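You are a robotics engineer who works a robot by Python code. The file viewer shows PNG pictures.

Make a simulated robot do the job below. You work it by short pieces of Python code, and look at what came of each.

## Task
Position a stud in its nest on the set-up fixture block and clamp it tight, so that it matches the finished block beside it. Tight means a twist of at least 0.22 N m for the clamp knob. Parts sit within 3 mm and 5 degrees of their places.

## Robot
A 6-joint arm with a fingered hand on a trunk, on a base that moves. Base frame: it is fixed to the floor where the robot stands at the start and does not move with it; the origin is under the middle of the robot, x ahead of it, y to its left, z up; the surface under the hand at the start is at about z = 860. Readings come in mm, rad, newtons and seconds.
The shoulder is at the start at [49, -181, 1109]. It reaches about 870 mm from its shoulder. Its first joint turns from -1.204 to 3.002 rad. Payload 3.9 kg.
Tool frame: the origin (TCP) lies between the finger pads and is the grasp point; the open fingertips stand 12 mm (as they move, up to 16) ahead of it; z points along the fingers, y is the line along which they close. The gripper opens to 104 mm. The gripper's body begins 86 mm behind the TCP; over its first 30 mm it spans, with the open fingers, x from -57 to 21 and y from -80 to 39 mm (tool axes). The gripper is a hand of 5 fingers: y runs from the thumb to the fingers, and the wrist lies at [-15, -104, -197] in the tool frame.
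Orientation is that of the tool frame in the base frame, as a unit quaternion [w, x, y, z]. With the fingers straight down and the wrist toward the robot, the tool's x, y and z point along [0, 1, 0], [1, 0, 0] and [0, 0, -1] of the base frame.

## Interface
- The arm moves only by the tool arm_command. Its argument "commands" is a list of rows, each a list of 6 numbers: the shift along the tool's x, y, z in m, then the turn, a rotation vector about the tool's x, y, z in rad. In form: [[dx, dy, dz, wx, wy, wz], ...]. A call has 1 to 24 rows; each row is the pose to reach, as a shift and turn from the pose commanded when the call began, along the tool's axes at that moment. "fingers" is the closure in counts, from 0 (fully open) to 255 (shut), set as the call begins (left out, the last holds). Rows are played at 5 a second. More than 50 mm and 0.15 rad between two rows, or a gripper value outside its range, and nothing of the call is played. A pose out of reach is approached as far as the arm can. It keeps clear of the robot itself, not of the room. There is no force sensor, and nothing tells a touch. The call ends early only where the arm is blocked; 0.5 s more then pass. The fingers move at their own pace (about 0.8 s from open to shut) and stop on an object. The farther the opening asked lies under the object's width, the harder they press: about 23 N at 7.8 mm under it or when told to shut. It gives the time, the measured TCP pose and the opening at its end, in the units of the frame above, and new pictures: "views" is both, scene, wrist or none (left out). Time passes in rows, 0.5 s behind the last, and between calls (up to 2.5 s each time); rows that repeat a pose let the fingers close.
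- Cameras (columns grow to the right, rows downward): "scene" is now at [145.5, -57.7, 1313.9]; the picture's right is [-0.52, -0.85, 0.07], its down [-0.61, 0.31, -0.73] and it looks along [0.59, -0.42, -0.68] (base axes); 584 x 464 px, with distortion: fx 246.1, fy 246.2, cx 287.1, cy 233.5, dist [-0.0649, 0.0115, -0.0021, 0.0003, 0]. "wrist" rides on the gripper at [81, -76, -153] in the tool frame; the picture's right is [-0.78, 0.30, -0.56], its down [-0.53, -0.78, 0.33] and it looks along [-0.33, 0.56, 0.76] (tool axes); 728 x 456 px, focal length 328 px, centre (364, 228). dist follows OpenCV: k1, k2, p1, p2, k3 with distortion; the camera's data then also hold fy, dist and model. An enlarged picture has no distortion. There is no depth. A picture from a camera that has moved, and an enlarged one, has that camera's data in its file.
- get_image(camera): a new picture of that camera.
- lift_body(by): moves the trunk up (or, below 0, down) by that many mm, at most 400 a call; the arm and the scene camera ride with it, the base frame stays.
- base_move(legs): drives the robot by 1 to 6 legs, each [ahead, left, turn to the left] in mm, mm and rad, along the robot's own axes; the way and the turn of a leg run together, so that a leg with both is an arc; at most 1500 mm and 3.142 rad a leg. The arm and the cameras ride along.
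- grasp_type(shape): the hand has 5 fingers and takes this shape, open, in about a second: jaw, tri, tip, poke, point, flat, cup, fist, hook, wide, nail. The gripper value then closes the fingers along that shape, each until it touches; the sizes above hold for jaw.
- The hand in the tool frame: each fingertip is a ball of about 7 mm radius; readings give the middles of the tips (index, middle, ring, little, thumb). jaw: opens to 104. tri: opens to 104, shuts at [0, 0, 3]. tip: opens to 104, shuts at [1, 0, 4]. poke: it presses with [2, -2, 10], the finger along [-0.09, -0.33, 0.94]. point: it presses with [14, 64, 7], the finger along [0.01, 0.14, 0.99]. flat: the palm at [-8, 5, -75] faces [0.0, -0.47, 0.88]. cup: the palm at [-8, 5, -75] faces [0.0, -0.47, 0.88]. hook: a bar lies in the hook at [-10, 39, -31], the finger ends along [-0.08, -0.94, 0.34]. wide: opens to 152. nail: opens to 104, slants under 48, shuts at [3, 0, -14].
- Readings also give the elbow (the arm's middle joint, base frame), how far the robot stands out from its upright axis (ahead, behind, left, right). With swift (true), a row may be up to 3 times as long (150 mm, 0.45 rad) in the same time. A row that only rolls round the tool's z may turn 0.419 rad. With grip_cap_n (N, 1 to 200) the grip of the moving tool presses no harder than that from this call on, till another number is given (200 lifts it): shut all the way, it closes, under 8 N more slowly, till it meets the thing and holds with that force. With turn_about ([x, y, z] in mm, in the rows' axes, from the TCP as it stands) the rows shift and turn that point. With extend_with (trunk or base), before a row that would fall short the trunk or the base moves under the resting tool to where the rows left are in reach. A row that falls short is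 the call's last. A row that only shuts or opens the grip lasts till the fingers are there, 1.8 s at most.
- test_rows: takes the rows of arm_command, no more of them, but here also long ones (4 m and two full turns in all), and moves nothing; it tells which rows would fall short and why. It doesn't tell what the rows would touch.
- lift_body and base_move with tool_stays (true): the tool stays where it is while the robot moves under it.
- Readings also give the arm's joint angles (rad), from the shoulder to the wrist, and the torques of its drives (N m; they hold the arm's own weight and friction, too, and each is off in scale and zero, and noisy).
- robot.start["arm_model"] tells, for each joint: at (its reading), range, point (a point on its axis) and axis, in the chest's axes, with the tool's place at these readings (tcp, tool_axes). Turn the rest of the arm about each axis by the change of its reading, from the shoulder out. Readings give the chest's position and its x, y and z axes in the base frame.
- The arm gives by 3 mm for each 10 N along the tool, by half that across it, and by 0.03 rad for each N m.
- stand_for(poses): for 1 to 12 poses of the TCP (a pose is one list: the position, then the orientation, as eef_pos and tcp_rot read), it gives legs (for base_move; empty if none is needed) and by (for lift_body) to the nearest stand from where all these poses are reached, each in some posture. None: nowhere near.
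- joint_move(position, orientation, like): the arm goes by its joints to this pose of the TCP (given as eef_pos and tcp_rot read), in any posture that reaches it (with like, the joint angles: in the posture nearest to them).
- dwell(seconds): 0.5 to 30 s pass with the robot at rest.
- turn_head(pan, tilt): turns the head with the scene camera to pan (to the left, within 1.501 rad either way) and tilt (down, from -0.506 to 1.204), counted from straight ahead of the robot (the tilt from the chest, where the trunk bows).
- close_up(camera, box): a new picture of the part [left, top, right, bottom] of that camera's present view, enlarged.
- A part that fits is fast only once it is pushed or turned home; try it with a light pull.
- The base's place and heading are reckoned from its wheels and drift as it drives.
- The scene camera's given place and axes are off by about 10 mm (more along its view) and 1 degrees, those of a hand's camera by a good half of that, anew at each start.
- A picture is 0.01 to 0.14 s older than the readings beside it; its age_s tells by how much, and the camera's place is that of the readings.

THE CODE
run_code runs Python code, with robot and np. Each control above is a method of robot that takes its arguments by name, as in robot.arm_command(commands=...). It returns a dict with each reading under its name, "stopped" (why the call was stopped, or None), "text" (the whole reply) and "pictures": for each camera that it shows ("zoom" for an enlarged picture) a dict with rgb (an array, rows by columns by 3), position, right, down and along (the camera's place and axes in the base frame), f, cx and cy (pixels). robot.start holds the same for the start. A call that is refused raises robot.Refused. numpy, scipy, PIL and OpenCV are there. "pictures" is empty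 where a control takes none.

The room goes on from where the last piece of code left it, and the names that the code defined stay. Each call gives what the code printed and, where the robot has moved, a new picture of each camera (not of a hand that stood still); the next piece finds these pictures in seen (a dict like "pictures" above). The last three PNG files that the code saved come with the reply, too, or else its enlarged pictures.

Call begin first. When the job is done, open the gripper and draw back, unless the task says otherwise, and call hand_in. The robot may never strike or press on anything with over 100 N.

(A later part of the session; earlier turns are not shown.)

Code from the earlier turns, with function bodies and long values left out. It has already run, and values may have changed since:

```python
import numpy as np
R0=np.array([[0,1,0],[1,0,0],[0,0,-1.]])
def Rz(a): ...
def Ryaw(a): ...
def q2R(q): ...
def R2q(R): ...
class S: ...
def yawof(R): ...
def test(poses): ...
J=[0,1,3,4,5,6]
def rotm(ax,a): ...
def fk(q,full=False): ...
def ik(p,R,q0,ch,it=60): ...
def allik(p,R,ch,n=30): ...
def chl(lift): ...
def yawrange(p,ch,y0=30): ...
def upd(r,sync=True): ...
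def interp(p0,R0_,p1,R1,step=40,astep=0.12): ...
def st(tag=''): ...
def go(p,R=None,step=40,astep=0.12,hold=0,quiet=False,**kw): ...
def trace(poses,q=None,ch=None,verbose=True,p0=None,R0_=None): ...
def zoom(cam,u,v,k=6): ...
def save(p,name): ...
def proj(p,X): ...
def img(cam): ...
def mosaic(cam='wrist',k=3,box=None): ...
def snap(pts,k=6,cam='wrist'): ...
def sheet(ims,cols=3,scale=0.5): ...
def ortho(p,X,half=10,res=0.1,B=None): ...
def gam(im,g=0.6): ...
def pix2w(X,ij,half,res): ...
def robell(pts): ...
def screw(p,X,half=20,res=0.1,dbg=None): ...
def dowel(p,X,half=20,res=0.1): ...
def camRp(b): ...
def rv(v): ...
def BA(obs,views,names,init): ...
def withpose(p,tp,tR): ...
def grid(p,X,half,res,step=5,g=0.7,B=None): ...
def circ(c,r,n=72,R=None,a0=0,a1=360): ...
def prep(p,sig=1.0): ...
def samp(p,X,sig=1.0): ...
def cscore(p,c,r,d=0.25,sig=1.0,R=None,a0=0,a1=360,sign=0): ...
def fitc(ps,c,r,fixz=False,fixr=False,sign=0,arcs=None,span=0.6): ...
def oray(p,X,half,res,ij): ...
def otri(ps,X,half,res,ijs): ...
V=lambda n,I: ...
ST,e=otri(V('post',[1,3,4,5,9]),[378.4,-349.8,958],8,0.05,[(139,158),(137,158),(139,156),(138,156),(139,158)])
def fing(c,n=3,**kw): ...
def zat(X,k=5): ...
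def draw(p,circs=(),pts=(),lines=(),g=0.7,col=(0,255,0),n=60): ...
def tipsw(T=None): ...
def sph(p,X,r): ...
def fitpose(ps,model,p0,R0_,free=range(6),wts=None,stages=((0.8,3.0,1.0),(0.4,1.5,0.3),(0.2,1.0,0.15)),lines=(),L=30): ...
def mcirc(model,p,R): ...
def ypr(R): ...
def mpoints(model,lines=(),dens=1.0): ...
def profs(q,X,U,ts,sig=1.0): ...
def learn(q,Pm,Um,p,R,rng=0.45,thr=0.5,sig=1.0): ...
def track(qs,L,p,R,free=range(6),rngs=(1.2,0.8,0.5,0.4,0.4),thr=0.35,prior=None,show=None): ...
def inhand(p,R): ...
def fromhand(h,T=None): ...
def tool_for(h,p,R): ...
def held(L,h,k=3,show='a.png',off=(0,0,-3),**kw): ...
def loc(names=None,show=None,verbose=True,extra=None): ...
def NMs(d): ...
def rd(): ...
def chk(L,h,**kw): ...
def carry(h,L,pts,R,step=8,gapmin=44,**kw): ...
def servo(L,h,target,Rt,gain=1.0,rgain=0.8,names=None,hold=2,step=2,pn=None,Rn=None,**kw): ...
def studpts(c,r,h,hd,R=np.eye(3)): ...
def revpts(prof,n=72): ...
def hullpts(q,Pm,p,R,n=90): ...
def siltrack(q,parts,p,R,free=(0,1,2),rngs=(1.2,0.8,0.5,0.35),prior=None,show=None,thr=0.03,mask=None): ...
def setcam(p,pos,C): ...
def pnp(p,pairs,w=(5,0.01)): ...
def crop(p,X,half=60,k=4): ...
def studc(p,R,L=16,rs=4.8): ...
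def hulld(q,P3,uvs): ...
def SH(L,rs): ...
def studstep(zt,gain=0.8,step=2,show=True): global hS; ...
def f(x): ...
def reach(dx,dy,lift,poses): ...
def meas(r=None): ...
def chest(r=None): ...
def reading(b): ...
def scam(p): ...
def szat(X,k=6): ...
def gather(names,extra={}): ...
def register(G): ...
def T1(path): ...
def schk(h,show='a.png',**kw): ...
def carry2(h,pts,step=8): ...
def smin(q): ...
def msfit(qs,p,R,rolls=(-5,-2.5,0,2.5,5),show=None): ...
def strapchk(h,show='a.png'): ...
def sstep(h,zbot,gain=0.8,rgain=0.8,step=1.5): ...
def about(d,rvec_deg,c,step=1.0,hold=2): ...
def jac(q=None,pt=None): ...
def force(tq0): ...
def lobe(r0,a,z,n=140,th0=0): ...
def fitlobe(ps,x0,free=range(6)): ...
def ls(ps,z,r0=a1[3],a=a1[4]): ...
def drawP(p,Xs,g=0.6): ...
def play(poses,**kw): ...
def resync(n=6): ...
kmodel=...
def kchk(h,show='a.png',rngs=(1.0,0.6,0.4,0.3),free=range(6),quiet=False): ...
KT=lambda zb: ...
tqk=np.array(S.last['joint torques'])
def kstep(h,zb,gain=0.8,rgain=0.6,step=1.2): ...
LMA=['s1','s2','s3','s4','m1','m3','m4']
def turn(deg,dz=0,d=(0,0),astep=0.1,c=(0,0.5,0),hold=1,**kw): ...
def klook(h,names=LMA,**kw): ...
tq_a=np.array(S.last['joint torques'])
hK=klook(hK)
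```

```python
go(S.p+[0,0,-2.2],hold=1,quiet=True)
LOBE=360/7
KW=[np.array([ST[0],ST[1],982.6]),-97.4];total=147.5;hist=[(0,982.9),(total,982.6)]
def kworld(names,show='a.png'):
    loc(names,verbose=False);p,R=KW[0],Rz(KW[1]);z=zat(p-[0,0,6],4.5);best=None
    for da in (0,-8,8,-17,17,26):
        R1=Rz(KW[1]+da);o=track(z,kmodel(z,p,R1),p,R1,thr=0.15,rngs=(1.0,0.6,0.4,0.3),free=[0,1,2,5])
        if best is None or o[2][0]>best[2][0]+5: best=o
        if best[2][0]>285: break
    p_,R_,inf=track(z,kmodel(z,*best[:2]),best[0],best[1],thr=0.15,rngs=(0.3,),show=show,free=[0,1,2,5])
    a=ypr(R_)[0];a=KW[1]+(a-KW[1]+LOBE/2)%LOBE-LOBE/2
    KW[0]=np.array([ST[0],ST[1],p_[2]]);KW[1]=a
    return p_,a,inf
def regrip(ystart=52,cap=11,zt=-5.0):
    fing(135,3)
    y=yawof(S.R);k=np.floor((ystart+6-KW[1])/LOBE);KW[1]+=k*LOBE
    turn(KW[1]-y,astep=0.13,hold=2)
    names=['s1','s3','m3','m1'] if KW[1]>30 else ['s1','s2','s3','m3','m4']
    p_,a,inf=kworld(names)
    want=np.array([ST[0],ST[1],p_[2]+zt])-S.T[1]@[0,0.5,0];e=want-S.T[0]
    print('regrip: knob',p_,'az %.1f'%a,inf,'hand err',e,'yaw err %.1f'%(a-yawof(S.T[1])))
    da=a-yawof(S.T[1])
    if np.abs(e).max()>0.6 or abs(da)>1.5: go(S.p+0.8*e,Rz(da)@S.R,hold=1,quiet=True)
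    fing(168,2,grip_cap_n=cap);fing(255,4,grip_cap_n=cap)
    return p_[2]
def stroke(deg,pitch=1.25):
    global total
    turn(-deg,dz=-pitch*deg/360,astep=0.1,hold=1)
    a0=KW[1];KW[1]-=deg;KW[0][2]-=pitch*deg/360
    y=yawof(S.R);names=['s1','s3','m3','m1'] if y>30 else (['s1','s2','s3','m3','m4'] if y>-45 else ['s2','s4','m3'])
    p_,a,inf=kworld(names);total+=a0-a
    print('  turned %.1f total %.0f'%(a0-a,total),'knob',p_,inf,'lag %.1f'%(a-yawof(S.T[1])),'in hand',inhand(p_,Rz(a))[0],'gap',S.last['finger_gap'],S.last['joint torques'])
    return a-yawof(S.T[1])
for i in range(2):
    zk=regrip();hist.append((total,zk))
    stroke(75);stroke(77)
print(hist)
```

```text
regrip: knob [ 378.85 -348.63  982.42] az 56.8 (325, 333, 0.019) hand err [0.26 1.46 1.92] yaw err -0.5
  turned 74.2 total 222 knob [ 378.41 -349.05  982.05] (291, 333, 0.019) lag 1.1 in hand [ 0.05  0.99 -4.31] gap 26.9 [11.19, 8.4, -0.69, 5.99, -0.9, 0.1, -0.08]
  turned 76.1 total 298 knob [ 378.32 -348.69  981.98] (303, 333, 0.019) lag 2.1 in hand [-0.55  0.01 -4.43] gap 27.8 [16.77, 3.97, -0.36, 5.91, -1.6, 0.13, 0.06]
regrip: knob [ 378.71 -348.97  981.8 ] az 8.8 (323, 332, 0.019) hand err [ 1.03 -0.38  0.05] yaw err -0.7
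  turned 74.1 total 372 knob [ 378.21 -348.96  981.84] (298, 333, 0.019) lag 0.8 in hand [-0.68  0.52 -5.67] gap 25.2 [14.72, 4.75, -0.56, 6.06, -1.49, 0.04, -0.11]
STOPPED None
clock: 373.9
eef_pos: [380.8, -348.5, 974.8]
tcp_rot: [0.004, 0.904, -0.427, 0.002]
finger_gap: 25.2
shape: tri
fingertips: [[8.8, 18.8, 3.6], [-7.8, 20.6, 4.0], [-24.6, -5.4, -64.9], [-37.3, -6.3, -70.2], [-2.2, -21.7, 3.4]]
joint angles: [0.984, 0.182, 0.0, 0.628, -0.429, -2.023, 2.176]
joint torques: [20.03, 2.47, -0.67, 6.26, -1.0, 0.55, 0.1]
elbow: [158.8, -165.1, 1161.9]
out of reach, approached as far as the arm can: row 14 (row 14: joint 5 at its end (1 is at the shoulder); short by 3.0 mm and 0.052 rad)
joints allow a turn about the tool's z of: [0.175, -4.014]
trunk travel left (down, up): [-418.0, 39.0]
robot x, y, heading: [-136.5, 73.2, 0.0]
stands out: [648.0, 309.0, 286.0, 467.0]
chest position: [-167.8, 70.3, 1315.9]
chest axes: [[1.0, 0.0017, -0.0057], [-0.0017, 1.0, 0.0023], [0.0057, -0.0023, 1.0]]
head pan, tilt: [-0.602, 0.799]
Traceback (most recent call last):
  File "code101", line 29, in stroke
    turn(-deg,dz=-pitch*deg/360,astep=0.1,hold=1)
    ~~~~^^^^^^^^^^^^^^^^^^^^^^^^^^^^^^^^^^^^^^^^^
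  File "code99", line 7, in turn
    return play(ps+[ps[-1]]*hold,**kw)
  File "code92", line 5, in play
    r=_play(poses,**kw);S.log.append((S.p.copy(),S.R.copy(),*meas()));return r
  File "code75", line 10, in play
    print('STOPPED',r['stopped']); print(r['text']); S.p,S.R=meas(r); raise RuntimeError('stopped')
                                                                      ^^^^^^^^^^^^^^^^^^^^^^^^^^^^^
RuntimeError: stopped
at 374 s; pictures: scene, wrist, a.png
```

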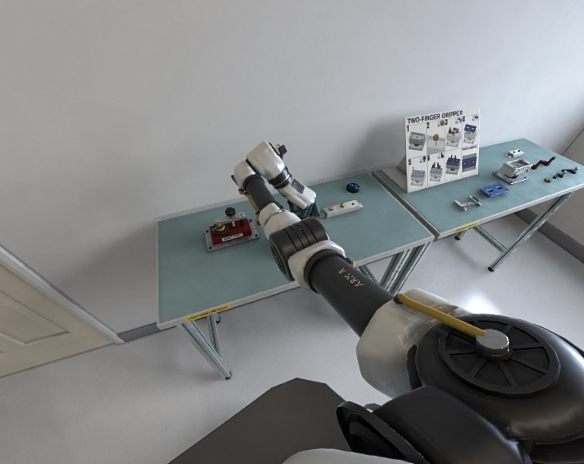

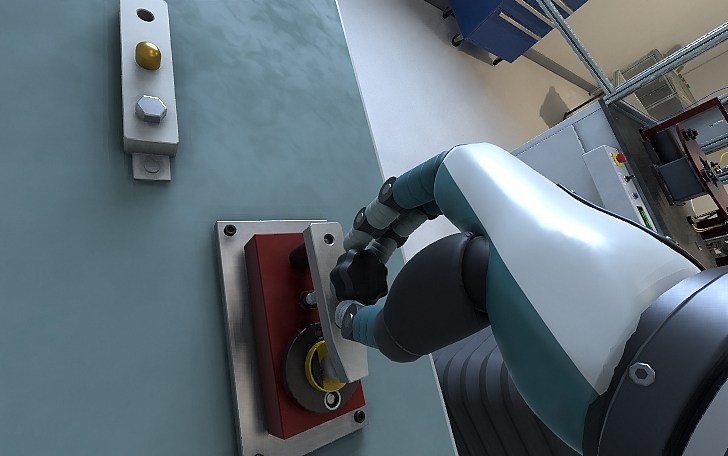

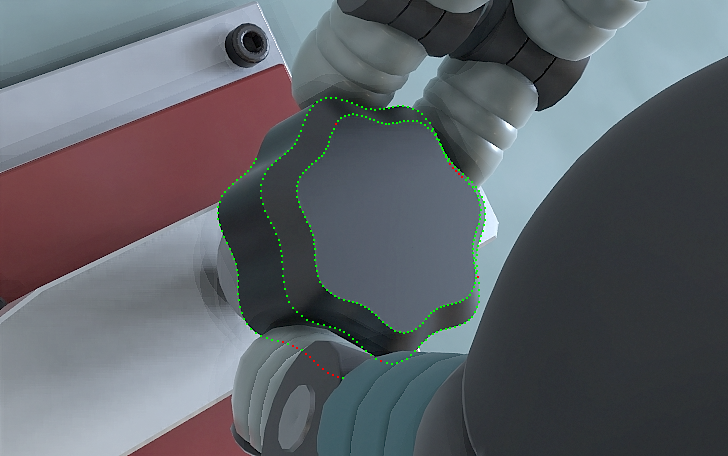

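```python
fing(135,3)
a0=KW[1];KW[1]=yawof(S.R)+1.0;KW[0][2]-=0.25
turn(25,astep=0.08,hold=1)
go(np.array([ST[0],ST[1],976.5])-Ryaw(-100)@[0,0.5,0],Ryaw(-100),step=2,astep=0.08,hold=2)
p_,a,inf=kworld(['s2','s4','m3']);total+=a0-a;print(p_,a,inf,total,'hand',S.T[0]-S.p,ypr(S.T[1]@R0.T))
def strokeTo(yend,**kw): return stroke(yawof(S.R)-yend,**kw)
for i in range(2):
    zk=regrip(ystart=56);hist.append((round(total),round(zk,2)))
    strokeTo(-25);strokeTo(-97)
print(hist)
```

```text
p [ 380.31 -349.18  977.76] err [ 1.72 -0.93  1.26] rot err deg [ 0.11 -0.01  0.29] yaw -99.7 gap 49.3 q [ 0.67  0.18  0.    1.19 -0.53 -1.87  1.47] t 378.6
[ 378.27 -348.91  981.48] -135.24772081774896 (324, 333, 0.019) 441.8515821372797 hand [ 0.94 -1.01  0.92] [-99.78  -0.06  -0.08]
regrip: knob [ 378.79 -348.95  981.38] az 19.1 (328, 333, 0.019) hand err [-1.18  1.94 -0.49] yaw err -0.3
  turned 41.5 total 483 knob [ 378.49 -349.07  981.32] (297, 333, 0.019) lag 2.3 in hand [-1.13  0.38 -4.26] gap 27.2 [12.16, 6.57, -0.42, 6.16, -0.72, 0.37, 0.06]
  turned 74.0 total 557 knob [ 378.32 -348.89  981.23] (301, 333, 0.019) lag 0.6 in hand [-0.33  0.66 -4.27] gap 27.5 [16.65, 1.32, -0.45, 5.65, -0.95, -0.27, -0.05]
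regrip: knob [ 378.82 -348.6   980.88] az 58.0 (326, 333, 0.019) hand err [ 0.08 -2.19 -0.42] yaw err -0.2
  turned 83.1 total 640 knob [ 378.5  -349.11  980.94] (293, 332, 0.019) lag -0.1 in hand [ 0.51  0.7  -4.36] gap 25.5 [10.87, 7.2, -0.6, 5.38, -1.02, 0.07, -0.03]
  turned 69.3 total 710 knob [ 378.43 -348.97  980.72] (299, 333, 0.019) lag 2.6 in hand [-0.08 -0.35 -4.47] gap 25.7 [16.58, 3.89, -0.56, 5.56, -1.45, 0.07, 0.06]
[(0, 982.9), (147.5, 982.6), (147.5, np.float64(982.4246512122697)), (np.float64(297.7760369053258), np.float64(981.8044753967722)), (442, np.float64(981.38)), (557, np.float64(980.88))]
at 407 s; pictures: scene, wrist, a.png
```

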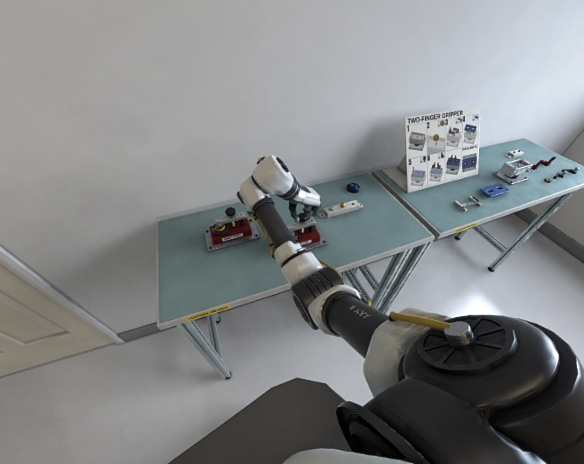

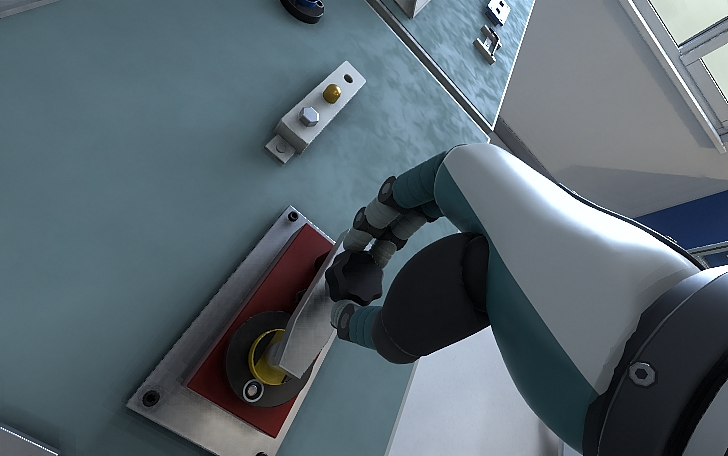

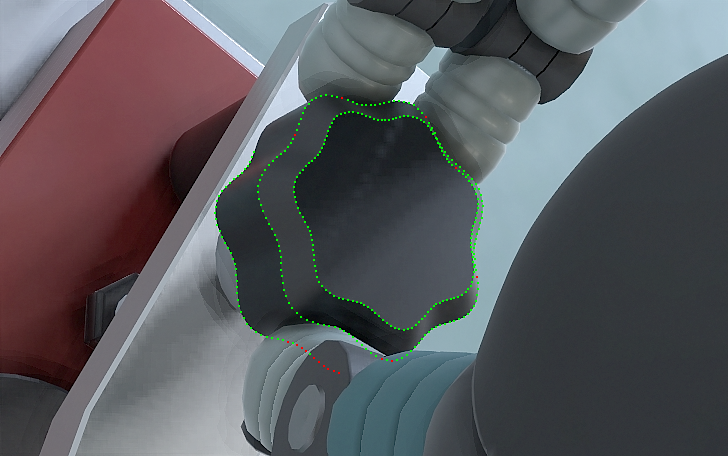

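```python
stop=False
for i in range(3):
    zk=regrip(ystart=58);hist.append((round(total),round(float(zk),2)))
    for ye in ([-25,-97] if i<2 else [0,-35,-68,-97]):
        if yawof(S.R)-ye>5 and strokeTo(ye)>6: stop=True;break
    if stop: break
print(hist,stop)
```

```text
regrip: knob [ 379.01 -348.65  980.39] az 59.3 (326, 333, 0.019) hand err [-0.3  -0.47 -0.16] yaw err -0.7
  turned 83.2 total 793 knob [ 378.43 -349.1   980.17] (299, 333, 0.019) lag 0.9 in hand [-0.16  0.78 -4.86] gap 27.3 [11.68, 8.13, -0.49, 6.08, -1.1, 0.28, -0.13]
  turned 71.0 total 864 knob [ 378.4  -348.77  980.17] (295, 333, 0.019) lag 1.9 in hand [-0.53 -0.35 -4.89] gap 27.3 [16.57, 3.89, -0.58, 5.71, -1.58, -0.06, 0.02]
regrip: knob [ 378.78 -348.6   979.89] az 59.4 (324, 332, 0.019) hand err [ 0.02 -0.03  0.6 ] yaw err -0.4
  turned 83.1 total 947 knob [ 378.5  -349.12  979.71] (297, 333, 0.02) lag 1.0 in hand [ 0.25  1.01 -3.74] gap 26.6 [12.17, 8.44, -0.33, 5.57, -1.54, 0.3, -0.14]
  turned 71.2 total 1018 knob [ 378.27 -348.8   979.49] (302, 333, 0.019) lag 2.0 in hand [ 0.09  0.13 -3.86] gap 26.9 [15.76, 3.81, -0.41, 5.75, -1.59, -0.46, -0.1]
regrip: knob [ 378.84 -348.63  979.4 ] az 59.4 (329, 333, 0.019) hand err [ 0.29  1.2  -1.35] yaw err -0.4
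  turned 57.9 total 1076 knob [ 378.68 -348.96  979.19] (298, 333, 0.019) lag 1.5 in hand [-0.85  0.53 -4.48] gap 25.4 [11.06, 9.61, -0.44, 5.39, -1.04, 0.11, -0.03]
  turned 35.4 total 1111 knob [ 378.55 -348.81  979.3 ] (300, 333, 0.019) lag 1.0 in hand [-0.55  0.36 -4.63] gap 25.4 [12.58, 7.41, -0.44, 5.34, -1.24, 0.27, -0.03]
  turned 33.7 total 1145 knob [ 378.27 -348.76  979.23] (287, 333, 0.02) lag 0.4 in hand [-0.23  0.49 -4.6 ] gap 25.4 [13.67, 4.96, -0.42, 5.78, -1.25, -0.34, -0.15]
  turned 28.3 total 1174 knob [ 378.23 -349.    979.07] (301, 333, 0.019) lag 0.9 in hand [-0.59  0.55 -4.38] gap 25.3 [15.66, 3.14, -0.46, 5.4, -1.45, -0.75, -0.1]
[(0, 982.9), (147.5, 982.6), (147.5, np.float64(982.4246512122697)), (np.float64(297.7760369053258), np.float64(981.8044753967722)), (442, np.float64(981.38)), (557, np.float64(980.88)), (710, 980.39), (864, 979.89), (1018, 979.4)] False
at 458 s; pictures: scene, wrist, a.png
```

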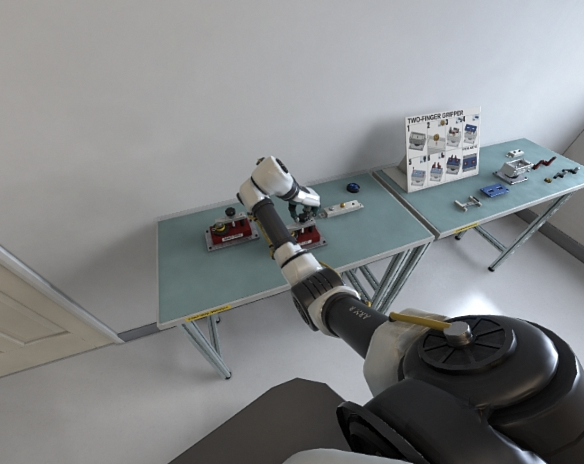

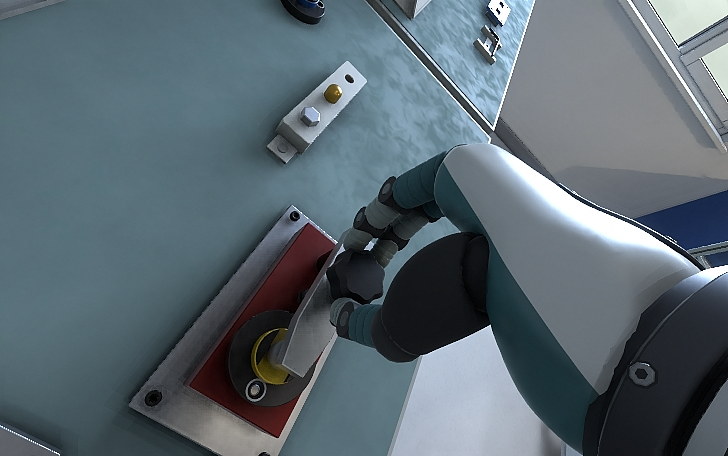

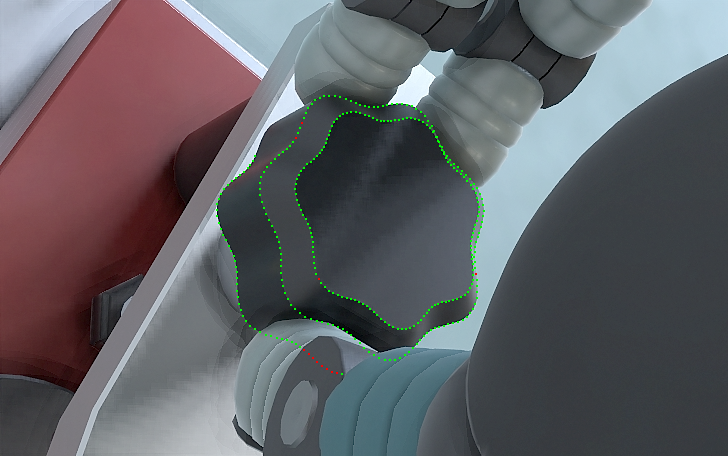

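```python
fing(135,3)
BL=[]
def logtq(n=3):
    T=[np.array(S.last['joint torques'])]
    for i in range(n-1):
        S.last=robot.dwell(seconds=0.5);T.append(np.array(S.last['joint torques']))
    return np.array(T)
while yawof(S.R)<50:
    turn(15,astep=0.09,hold=1);T=logtq(2);BL.append((yawof(S.R),T.mean(0),1))
print(T)
while yawof(S.R)>-60:
    turn(-15,astep=0.09,hold=1);T=logtq(2);BL.append((yawof(S.R),T.mean(0),-1))
for y,t,d in BL: print('%.0f'%y,d,t)
```

```text
[[14.19  9.86 -0.29  5.68  0.    0.39 -0.01]
 [14.39  9.05 -0.5   5.64  0.02  0.36  0.01]]
-82 1 [15.36  3.72 -0.51  6.03 -1.29  0.23 -0.01]
-67 1 [14.79  4.53 -0.49  6.22 -1.21  0.36  0.  ]
-52 1 [13.58  5.78 -0.53  6.33 -1.11  0.43 -0.02]
-37 1 [13.54  6.28 -0.49  6.12 -1.12  0.59 -0.06]
-22 1 [12.08  8.16 -0.46  6.02 -0.96  0.66 -0.04]
-7 1 [11.77  9.54 -0.49  5.92 -0.83  0.71 -0.01]
8 1 [11.73 10.29 -0.44  5.48 -0.65  0.71 -0.01]
23 1 [12.34 10.68 -0.49  5.23 -0.43  0.6  -0.02]
38 1 [13.28 10.05 -0.57  5.46 -0.24  0.49 -0.01]
53 1 [14.29  9.46 -0.4   5.66  0.01  0.38  0.  ]
38 -1 [13.72  9.79 -0.55  5.3  -0.2   0.53 -0.08]
23 -1 [12.65 10.03 -0.45  5.44 -0.47  0.62 -0.06]
8 -1 [11.97 10.3  -0.58  5.42 -0.64  0.71 -0.08]
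-7 -1 [12.53  8.65 -0.42  5.6  -0.86  0.61 -0.08]
-22 -1 [12.77  7.38 -0.49  5.97 -1.    0.56 -0.06]
-37 -1 [13.37  6.29 -0.48  6.11 -1.09  0.52 -0.05]
-52 -1 [13.98  5.08 -0.45  6.09 -1.17  0.48 -0.05]
-67 -1 [14.87  5.05 -0.56  6.22 -1.19  0.42 -0.06]
at 489 s; pictures: scene, wrist
```

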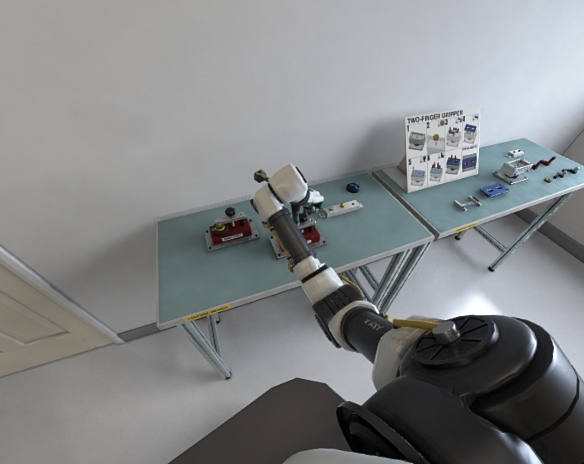

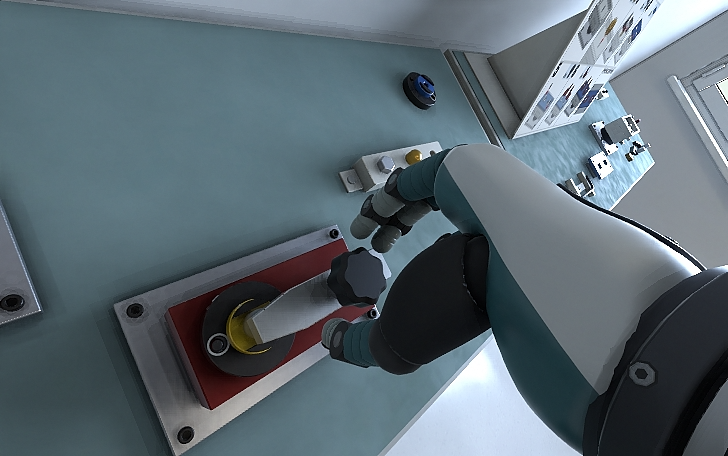

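```python
Yb=np.array([b[0] for b in BL]);Tb=np.array([b[1] for b in BL]);Db=np.array([b[2] for b in BL])
def basis(y,d): y=np.atleast_1d(y)/60;return np.c_[[y**k for k in range(5)]].T, 
Ab=np.c_[np.vander(Yb/60,5),Db];Cb=np.linalg.lstsq(Ab,Tb,rcond=None)[0];print((Ab@Cb-Tb).std(0),Cb[-1])
def wrench(n=3,d=-1):
    T=logtq(n).mean(0);y=yawof(meas()[1]);dt=(T-(np.c_[np.vander([y/60],5),[d]]@Cb)[0])[J]
    Jv,Jw=jac();A=np.c_[Jv,Jw];w=1/np.array([.25,.35,.15,.04,.04,.02])
    Pr=np.diag([1/20,1/20,1/20,1/0.1,1/0.1,1/2.])
    M=np.vstack([A*w[:,None],Pr]);x=np.linalg.lstsq(M,np.r_[dt*w,np.zeros(6)],rcond=None)[0];sd=np.sqrt(np.diag(np.linalg.inv(M.T@M)))
    print('     dtau',dt,'F',x[:3],'M',x[3:],'sd Mz %.2f'%sd[5]);return x
zk=regrip(ystart=58,cap=200);hist.append((round(total),round(float(zk),2)));print(S.last['finger_gap'],S.last['fingertips']);wrench(2,1)
for i in range(8):
    lag=stroke(15);x=wrench(2)
    if lag>7 or x[5]<-0.3 or yawof(S.R)<-65: break
print(S.last['fingertips'])
```

```text
[0.21 0.32 0.04 0.08 0.02 0.04 0.01] [-0.18  0.17  0.    0.04  0.    0.01  0.02]
regrip: knob [ 378.73 -348.54  978.82] az 58.4 (328, 333, 0.018) hand err [-0.1  -1.21  0.24] yaw err -0.1
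24.1 [[9.3, 20.1, 3.8], [-8.3, 19.6, 4.0], [-25.2, -6.5, -64.1], [-35.7, -7.7, -68.9], [1.1, -20.9, 2.7]]
     dtau [-0.15  1.58 -0.35 -0.32  0.1  -0.1 ] F [ 0.21 -2.06 -0.35] M [ 0.11 -0.05  0.06] sd Mz 0.06
  turned 13.0 total 1187 knob [ 378.8  -348.73  978.99] (294, 333, 0.019) lag 1.9 in hand [-0.    0.47 -5.11] gap 23.4 [13.47, 9.73, -0.52, 6.05, 0.02, 0.52, 0.07]
     dtau [-0.12 -0.38  0.46  0.27 -0.04  0.1 ] F [-0.63  1.41  0.64] M [-0.04 -0.04 -0.09] sd Mz 0.06
  turned 15.3 total 1202 knob [ 378.78 -348.82  978.79] (293, 333, 0.019) lag 1.5 in hand [ 0.11  0.52 -5.06] gap 23.4 [12.27, 9.27, -0.57, 5.96, 0.09, 0.5, 0.08]
     dtau [-0.34 -1.22  0.48  0.47 -0.17  0.12] F [-0.93  2.39  0.12] M [-0.06 -0.01 -0.07] sd Mz 0.05
  turned 16.9 total 1219 knob [ 378.85 -349.02  978.7 ] (293, 333, 0.019) lag -0.4 in hand [ 0.51  0.59 -5.09] gap 24.0 [12.25, 9.8, -0.66, 5.48, -0.45, 0.51, 0.01]
     dtau [ 0.05 -0.06  0.02  0.11 -0.15  0.05] F [-0.85  0.42  0.41] M [ 0.03  0.03 -0.02] sd Mz 0.05
  turned 16.6 total 1235 knob [ 378.7  -349.02  978.66] (292, 333, 0.019) lag -1.8 in hand [ 0.72  0.45 -5.11] gap 23.5 [11.69, 9.63, -0.47, 4.69, -0.91, 0.39, -0.15]
     dtau [-0.69  0.93 -1.12 -0.25 -0.31 -0.09] F [-0.35 -2.09 -1.55] M [0.09 0.05 0.06] sd Mz 0.05
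  turned 13.3 total 1249 knob [ 378.46 -349.05  978.68] (292, 332, 0.019) lag -0.3 in hand [-0.01  0.41 -5.04] gap 23.2 [12.85, 9.51, -0.46, 5.19, -1.64, 0.43, -0.13]
     dtau [ 0.3   1.24 -0.38 -0.63 -0.19 -0.07] F [-0.88 -2.54  0.83] M [-0.01  0.04 -0.04] sd Mz 0.06
  turned 15.1 total 1264 knob [ 378.59 -348.9   978.93] (292, 333, 0.019) lag -0.2 in hand [-0.1   0.37 -5.21] gap 23.3 [11.99, 7.88, -0.67, 4.8, -1.41, 0.07, -0.11]
     dtau [-1.18  0.93 -1.12 -0.38 -0.54 -0.07] F [-1.61 -2.31 -1.5 ] M [ 0.01  0.03 -0.06] sd Mz 0.06
  turned 14.6 total 1278 knob [ 378.29 -348.88  978.39] (298, 333, 0.019) lag 0.1 in hand [-0.1  -0.24 -5.29] gap 23.3 [12.79, 7.62, -0.51, 4.73, -1.73, 0.19, -0.1]
     dtau [-1.18  2.07 -1.44 -0.65 -0.29 -0.05] F [-0.21 -4.82 -2.35] M [ 0.03  0.02 -0.06] sd Mz 0.06
  turned 10.0 total 1288 knob [ 378.25 -348.85  978.61] (296, 334, 0.019) lag 5.1 in hand [-0.45 -0.74 -5.37] gap 23.0 [13.9, 7.37, -0.5, 5.23, -2.15, 0.01, -0.11]
     dtau [-0.92  2.69 -0.79 -0.92 -0.37 -0.07] F [-1.79 -5.01 -0.62] M [-0.01  0.   -0.05] sd Mz 0.05
[[9.7, 17.5, 4.5], [-7.6, 18.7, 3.1], [-25.0, -4.9, -65.4], [-37.0, -5.3, -70.3], [-1.8, -21.0, 3.2]]
at 509 s; pictures: scene, wrist, a.png
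```

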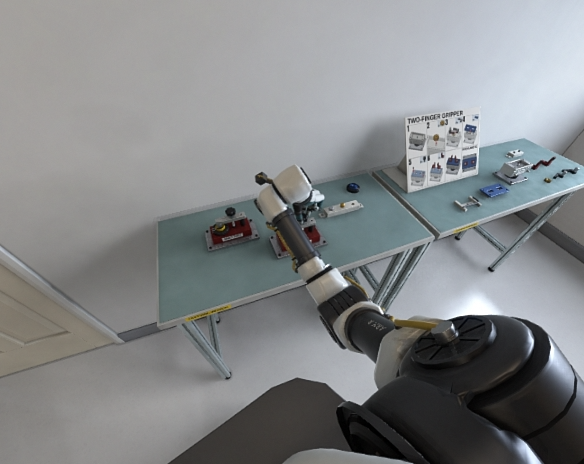

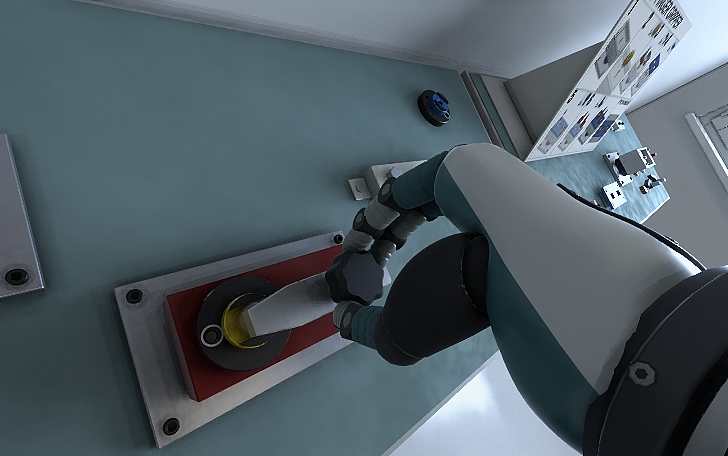

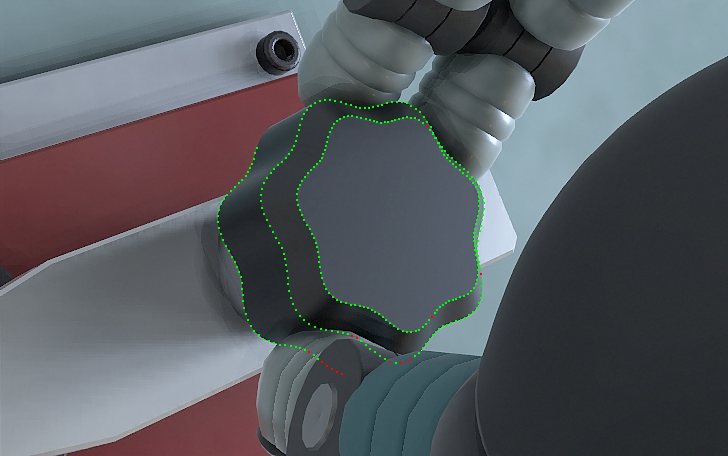

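```python
go(S.p+[0.3,1.2,0],hold=1,quiet=True)
zk=regrip(ystart=35,cap=200);print(S.last['finger_gap'],S.last['fingertips'],S.T[0]-S.p);wrench(2,1)
for i in range(5):
    lag=stroke(8);x=wrench(3);print('     ',[S.last['fingertips'][k] for k in (0,1,4)])
    if lag>16 or x[5]<-0.4: break
```

```text
regrip: knob [ 378.61 -349.01  978.5 ] az -6.7 (325, 333, 0.019) hand err [-1.24 -0.28 -0.09] yaw err -1.9
23.6 [[8.1, 20.8, 4.4], [-9.7, 18.8, 4.3], [-25.4, -7.5, -63.7], [-37.0, -6.9, -68.1], [0.0, -21.0, 3.1]] [ 2.62 -0.47  1.28]
     dtau [-0.31  0.41 -0.19 -0.15 -0.28 -0.04] F [-1.49 -0.57  0.29] M [0.   0.01 0.  ] sd Mz 0.06
  turned 7.6 total 1296 knob [ 378.58 -348.96  978.52] (299, 333, 0.019) lag 0.3 in hand [ 0.2   0.7  -5.29] gap 23.3 [11.9, 8.69, -0.42, 5.97, -1.08, 0.14, -0.06]
     dtau [-0.71  0.52 -0.01 -0.17 -0.5   0.  ] F [-3.07 -0.08  0.86] M [-0.01 -0.02 -0.08] sd Mz 0.06
      [[8.1, 20.4, 3.7], [-9.7, 18.8, 4.3], [-0.1, -20.0, 3.6]]
  turned 7.8 total 1304 knob [ 378.46 -349.12  978.41] (298, 333, 0.019) lag 0.6 in hand [ 0.07  0.71 -5.39] gap 23.3 [10.57, 7.25, -0.43, 5.53, -0.98, 0.03, -0.07]
     dtau [-2.15 -0.32 -0.65  0.19 -0.64 -0.01] F [-2.71  0.73 -1.83] M [-0.01 -0.07 -0.06] sd Mz 0.06
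      [[8.1, 20.4, 3.7], [-9.7, 18.8, 4.3], [-0.1, -20.0, 3.6]]
  turned 7.0 total 1311 knob [ 378.59 -349.05  978.45] (302, 333, 0.019) lag 1.2 in hand [ 0.12  0.95 -5.41] gap 22.7 [11.69, 5.99, -0.51, 5.37, -0.57, -0.07, -0.03]
     dtau [-1.47 -1.12 -0.5   0.48 -0.59  0.03] F [-2.21  2.12 -1.5 ] M [ 0.02  0.01 -0.06] sd Mz 0.06
      [[8.1, 20.4, 3.7], [-8.9, 19.8, 4.0], [-0.1, -20.0, 3.6]]
  turned 9.7 total 1320 knob [ 378.49 -348.97  978.26] (297, 332, 0.02) lag -0.2 in hand [ 0.57  1.09 -5.46] gap 22.9 [11.66, 4.8, -0.51, 5.45, -0.65, -0.13, -0.06]
     dtau [-1.74 -1.51 -0.59  0.52 -0.64  0.  ] F [-2.36  2.47 -1.83] M [-0.02 -0.   -0.06] sd Mz 0.06
      [[9.5, 20.4, 4.5], [-8.9, 19.8, 4.0], [0.8, -20.5, 2.2]]
  turned 7.7 total 1328 knob [ 378.19 -348.57  978.11] (299, 333, 0.019) lag 0.0 in hand [ 0.41  0.95 -5.51] gap 22.9 [13.19, 3.7, -0.59, 5.74, -0.37, 0.38, 0.04]
     dtau [-0.79 -2.   -0.22  0.74 -0.03  0.11] F [ 0.61  3.02 -1.8 ] M [-0.02 -0.02 -0.07] sd Mz 0.06
      [[8.7, 20.6, 4.0], [-8.9, 19.8, 4.0], [-0.1, -19.6, 2.5]]
at 526 s; pictures: scene, wrist, a.png
```

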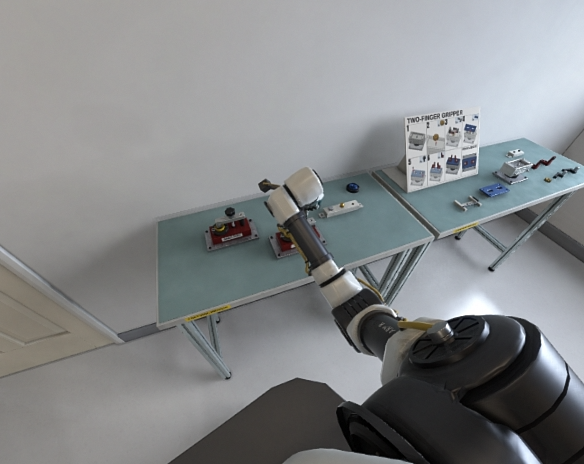

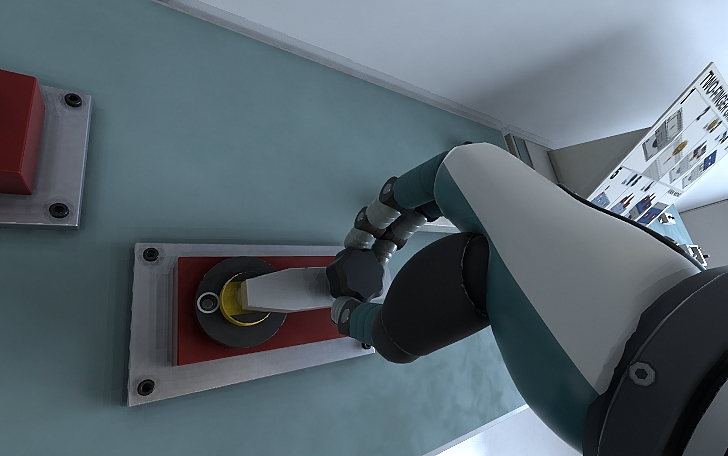

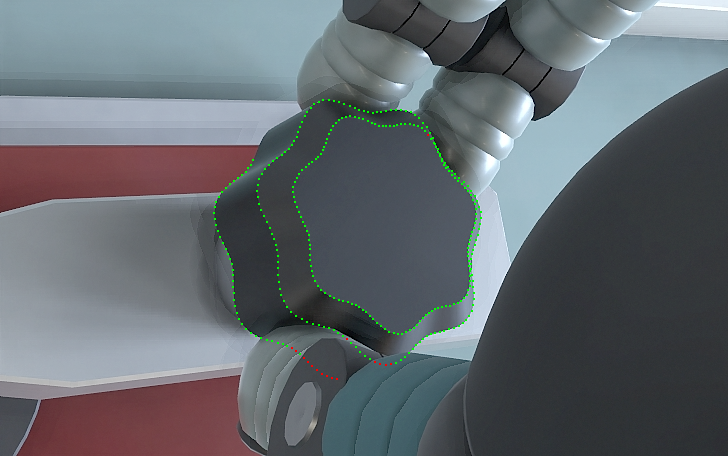

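```python
def tighten(n,deg=12,ymin=-66,mz=-0.4,lagmax=14):
    for i in range(n):
        if yawof(S.R)-deg<ymin: return 'range'
        lag=stroke(deg);x=wrench(2);print('     ',[S.last['fingertips'][k] for k in (0,1,4)])
        if lag>lagmax or x[5]<mz: return 'tight'
    return 'count'
zk=regrip(ystart=56,cap=200);hist.append((round(total),round(float(zk),2)));wrench(2,1)
print(tighten(10))
```

```text
regrip: knob [ 378.93 -348.64  978.19] az 56.3 (327, 333, 0.018) hand err [ 0.11 -1.    0.2 ] yaw err -0.2
     dtau [ 0.7   0.92 -0.42 -0.39  0.24 -0.13] F [ 1.33 -2.3  -0.21] M [0.08 0.04 0.09] sd Mz 0.06
  turned 11.6 total 1340 knob [ 378.89 -348.81  978.19] (291, 333, 0.019) lag 0.4 in hand [-0.95  0.61 -5.4 ] gap 22.3 [14.14, 11.55, -0.58, 5.76, -0.51, 0.82, -0.07]
     dtau [ 0.44  1.69 -0.01 -0.46  0.27 -0.06] F [ 0.58 -2.24  0.82] M [ 0.03 -0.04 -0.03] sd Mz 0.06
      [[9.3, 18.5, 3.5], [-9.0, 19.1, 4.4], [0.0, -21.4, 1.9]]
  turned 11.4 total 1351 knob [ 378.69 -348.79  978.36] (306, 333, 0.019) lag 1.0 in hand [-1.08  0.64 -5.51] gap 22.2 [13.05, 10.7, -0.33, 5.59, -0.57, 0.58, -0.03]
     dtau [ 0.18  0.03  0.2  -0.11 -0.04  0.03] F [-0.54 -0.09  0.77] M [-0.07  0.   -0.06] sd Mz 0.05
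      [[9.3, 18.5, 3.5], [-9.0, 19.1, 4.4], [-0.5, -20.3, 3.2]]
  turned 12.2 total 1363 knob [ 378.8  -348.93  978.15] (305, 333, 0.019) lag 0.8 in hand [-0.76  0.54 -5.43] gap 21.9 [12.51, 10.93, -0.63, 5.54, -0.7, 0.69, -0.02]
     dtau [ 0.18  0.97 -0.07 -0.26 -0.    0.  ] F [-0.51 -1.13  0.81] M [ 0.02 -0.01 -0.03] sd Mz 0.05
      [[9.3, 18.5, 3.5], [-9.0, 19.1, 4.4], [0.0, -21.2, 3.2]]
  turned 12.3 total 1376 knob [ 378.72 -349.    978.07] (298, 333, 0.019) lag 0.6 in hand [-0.6   0.62 -5.44] gap 21.9 [11.48, 11.11, -0.53, 5.5, -0.84, 0.42, -0.04]
     dtau [-0.62  1.09 -0.01 -0.2  -0.31  0.02] F [-2.4  -0.66  0.92] M [ 0.01 -0.05 -0.07] sd Mz 0.06
      [[9.3, 18.5, 3.5], [-9.0, 19.1, 4.4], [0.0, -21.2, 3.2]]
  turned 12.2 total 1388 knob [ 378.75 -349.11  978.02] (299, 332, 0.019) lag -0.0 in hand [-0.22  0.78 -5.35] gap 21.9 [10.87, 10.96, -0.44, 5.41, -1.52, 0.01, -0.13]
     dtau [-1.25  1.9  -0.4  -0.72 -0.69 -0.08] F [-4.37 -2.44  1.2 ] M [-0.05 -0.08 -0.1 ] sd Mz 0.06
      [[9.3, 18.5, 3.5], [-9.0, 19.1, 4.4], [0.4, -19.5, 2.3]]
  turned 12.2 total 1400 knob [ 378.53 -349.13  978.22] (289, 332, 0.019) lag -0.3 in hand [-0.19  0.88 -5.4 ] gap 21.8 [11.35, 8.62, -0.52, 4.91, -1.1, -0.26, -0.08]
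     dtau [-1.2   0.28 -0.86 -0.16 -0.82 -0.03] F [-3.37 -0.68 -0.6 ] M [ 0.02  0.06 -0.09] sd Mz 0.06
      [[9.3, 18.5, 3.5], [-9.0, 19.1, 4.4], [0.4, -19.5, 2.3]]
  turned 11.6 total 1412 knob [ 378.45 -349.07  977.9 ] (293, 333, 0.019) lag 0.2 in hand [-0.31  0.69 -5.46] gap 21.8 [12.31, 7.64, -0.32, 5.43, -1.24, 0.15, -0.03]
     dtau [-0.84  0.39 -0.35 -0.19 -0.46  0.  ] F [-2.14 -0.46 -0.14] M [-0.01 -0.01 -0.09] sd Mz 0.06
      [[9.3, 18.5, 3.5], [-9.0, 19.1, 4.4], [0.4, -19.5, 2.3]]
  turned 12.2 total 1424 knob [ 378.5  -348.96  977.92] (292, 333, 0.019) lag 0.4 in hand [-0.27  0.39 -5.31] gap 21.7 [14.46, 7.42, -0.55, 6.45, -1.76, 0.6, 0.06]
     dtau [ 0.98  1.62  0.46 -0.65  0.16  0.09] F [ 0.08 -2.07  2.01] M [ 0.01 -0.02 -0.12] sd Mz 0.06
      [[9.3, 18.5, 3.5], [-9.4, 19.3, 3.6], [0.3, -21.3, 2.1]]
  turned 11.4 total 1435 knob [ 377.84 -348.81  978.1 ] (291, 333, 0.019) lag 0.8 in hand [-0.17  0.43 -5.37] gap 21.4 [13.87, 6.77, -0.45, 5.89, -1.86, -0.04, -0.05]
     dtau [-0.53  1.62 -0.26 -0.73 -0.51 -0.02] F [-2.64 -2.39  0.77] M [-0.01 -0.   -0.12] sd Mz 0.05
      [[10.1, 19.8, 3.9], [-9.4, 19.3, 3.6], [0.3, -21.3, 2.1]]
  turned 11.0 total 1446 knob [ 378.27 -348.74  978.08] (293, 333, 0.019) lag 1.6 in hand [-0.14  0.42 -5.45] gap 21.4 [13.9, 6.48, -0.55, 5.8, -1.84, -0.36, -0.06]
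     dtau [-1.5   2.1  -0.18 -0.75 -0.77 -0.02] F [-4.23 -2.38  0.51] M [ 0.  -0.1 -0.1] sd Mz 0.05
      [[8.9, 19.7, 3.9], [-8.7, 19.5, 4.4], [-0.2, -21.4, 2.9]]
count
at 550 s; pictures: scene, wrist, a.png
```

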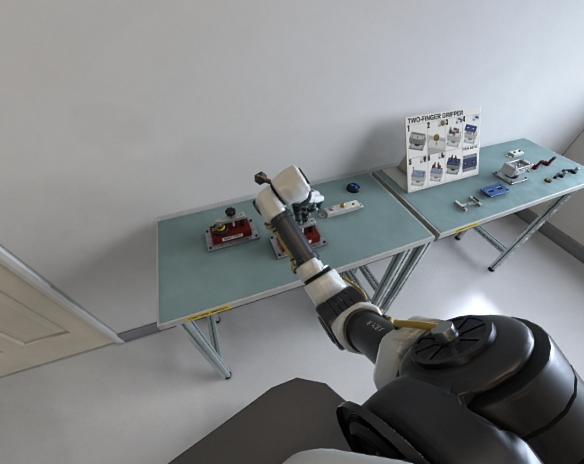

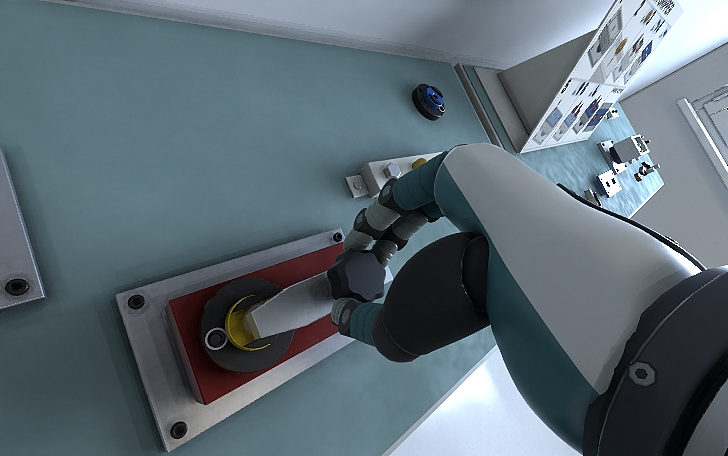

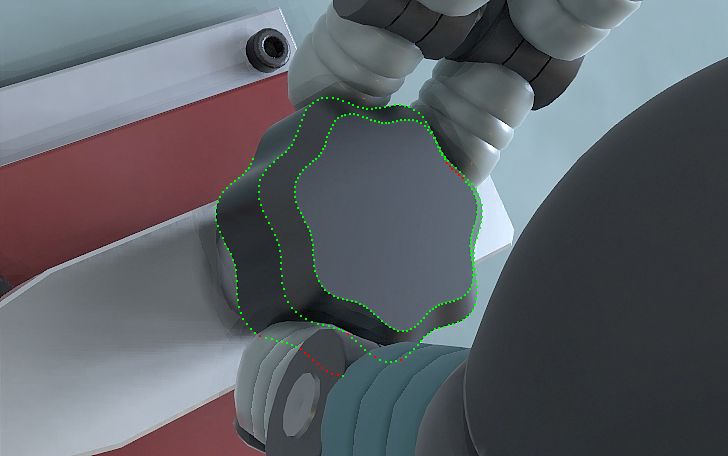

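```python
zk=regrip(ystart=56,cap=200);hist.append((round(total),round(float(zk),2)));wrench(2,1)
print(tighten(10))
zs=szat(ST-[0,0,15]);save(gam(zs['rgb']),'c.png')
```

```text
regrip: knob [ 378.73 -348.74  978.14] az 40.8 (326, 332, 0.018) hand err [0.9  0.09 0.06] yaw err -0.3
     dtau [ 0.53  0.3  -0.01 -0.08  0.03 -0.03] F [ 0.1  -0.59  0.65] M [0.03 0.03 0.04] sd Mz 0.05
  turned 5.5 total 1452 knob [ 378.89 -348.75  977.98] (298, 333, 0.019) lag 6.3 in hand [-1.29  1.07 -4.98] gap 24.9 [13.56, 10.96, -0.46, 5.91, -0.3, 0.82, 0.02]
     dtau [0.72 0.16 0.65 0.1  0.2  0.13] F [-0.04  0.69  1.72] M [-0.02 -0.02 -0.13] sd Mz 0.05
      [[8.7, 19.7, 4.0], [-8.4, 20.0, 3.8], [-2.0, -19.7, 2.5]]
  turned 14.5 total 1466 knob [ 378.83 -349.07  977.84] (298, 333, 0.019) lag 3.9 in hand [-0.07  0.89 -4.94] gap 24.6 [14.27, 9.57, -0.52, 6.54, -0.36, 0.99, 0.12]
     dtau [ 1.78 -0.55  1.21  0.23  0.42  0.22] F [0.67 1.76 2.89] M [-0.04  0.02 -0.19] sd Mz 0.05
      [[8.7, 19.7, 4.0], [-9.0, 19.7, 2.9], [0.3, -19.8, 1.7]]
  turned 10.6 total 1477 knob [ 378.75 -349.01  977.87] (298, 333, 0.019) lag 5.0 in hand [-0.31  0.69 -4.97] gap 24.4 [12.9, 9.99, -0.56, 6.59, -0.54, 1.28, 0.22]
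     dtau [0.9  0.23 0.91 0.16 0.52 0.28] F [1.28 1.35 1.58] M [ 0.02 -0.07 -0.25] sd Mz 0.05
      [[8.7, 19.7, 4.0], [-9.0, 19.7, 2.9], [-1.1, -20.2, 2.1]]
  turned 11.7 total 1489 knob [ 378.63 -348.89  977.89] (296, 333, 0.019) lag 4.9 in hand [-0.35  0.7  -5.02] gap 23.9 [12.75, 8.35, -0.41, 6.37, -0.79, 0.9, 0.28]
     dtau [ 0.78 -0.44  0.56  0.06  0.28  0.33] F [0.85 1.32 1.07] M [-0.02 -0.01 -0.35] sd Mz 0.06
      [[8.7, 19.7, 4.0], [-10.6, 20.0, 3.9], [0.3, -19.8, 1.9]]
  turned 11.6 total 1500 knob [ 378.46 -349.03  977.99] (291, 333, 0.019) lag 5.2 in hand [-0.39  0.69 -4.93] gap 24.0 [13.69, 8.32, -0.5, 5.98, -1.3, 0.8, 0.31]
     dtau [ 0.7   0.6   0.19 -0.44  0.12  0.36] F [ 0.41 -0.62  1.24] M [-0.02 -0.02 -0.46] sd Mz 0.06
      [[8.7, 19.7, 4.0], [-10.6, 20.0, 3.9], [0.3, -19.8, 1.9]]
tight
at 568 s; pictures: scene, wrist, a.png, c.png
```

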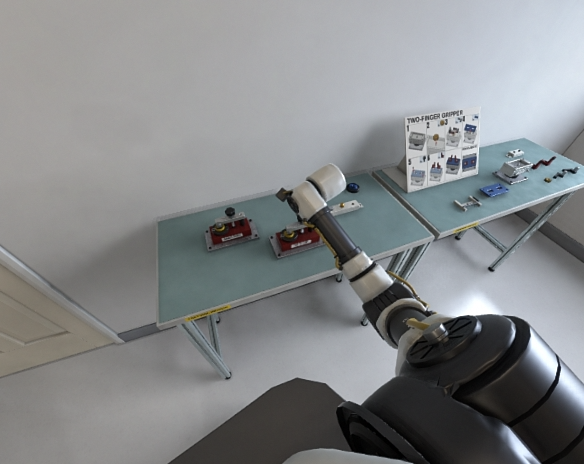

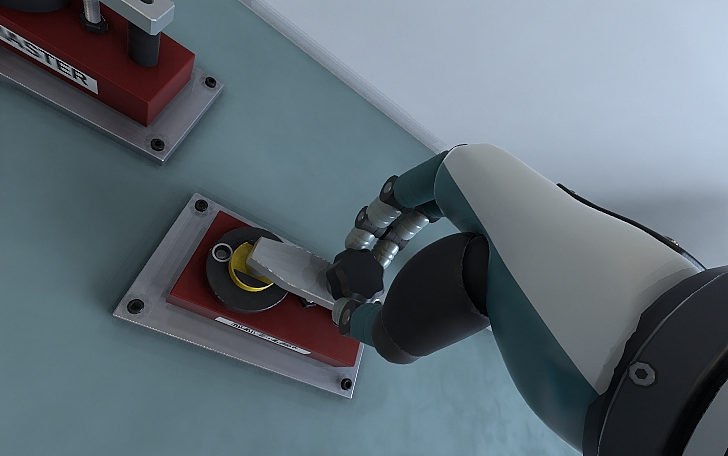

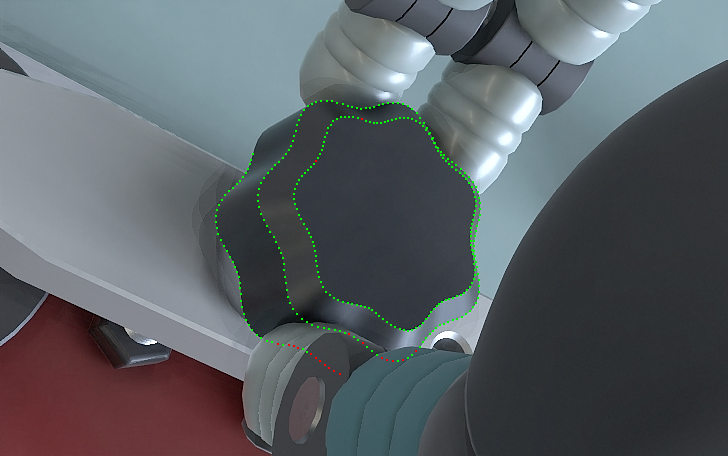

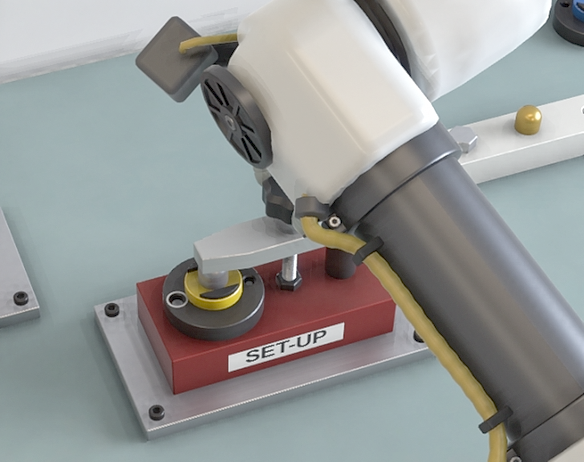

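```python
wrench(6);a_before=KW[1]
turn(2.0,astep=0.02,hold=1)
fing(125,4)
wrench(4,1)
S.last=robot.dwell(seconds=3)
p_,a,inf=kworld(['s1','s2','m3','m4']);print('knob before %.1f after %.1f'%(a_before,a),p_,inf)
go(S.p+[0,0,30],step=6,quiet=True);go([S.p[0],S.p[1],1040],step=15,hold=1)
```

```text
dtau [ 0.27  1.43 -0.09 -0.55 -0.01  0.27] F [-0.14 -1.64  0.93] M [ 0.02 -0.03 -0.37] sd Mz 0.06
     dtau [ 0.12  0.03 -0.04  0.   -0.02 -0.  ] F [-0.01 -0.06  0.07] M [0.01 0.02 0.01] sd Mz 0.06
knob before -13.2 after -13.4 [ 378.46 -349.11  977.87] (329, 333, 0.019)
 p [ 377.31 -350.17 1040.56] err [-0.14 -1.59  0.56] rot err deg [0.25 0.04 0.1 ] yaw -17.3 gap 53.0 q [ 0.41  0.59  0.    1.8   0.4  -1.57  0.38] t 579.4
at 579 s; pictures: scene, wrist, a.png
```

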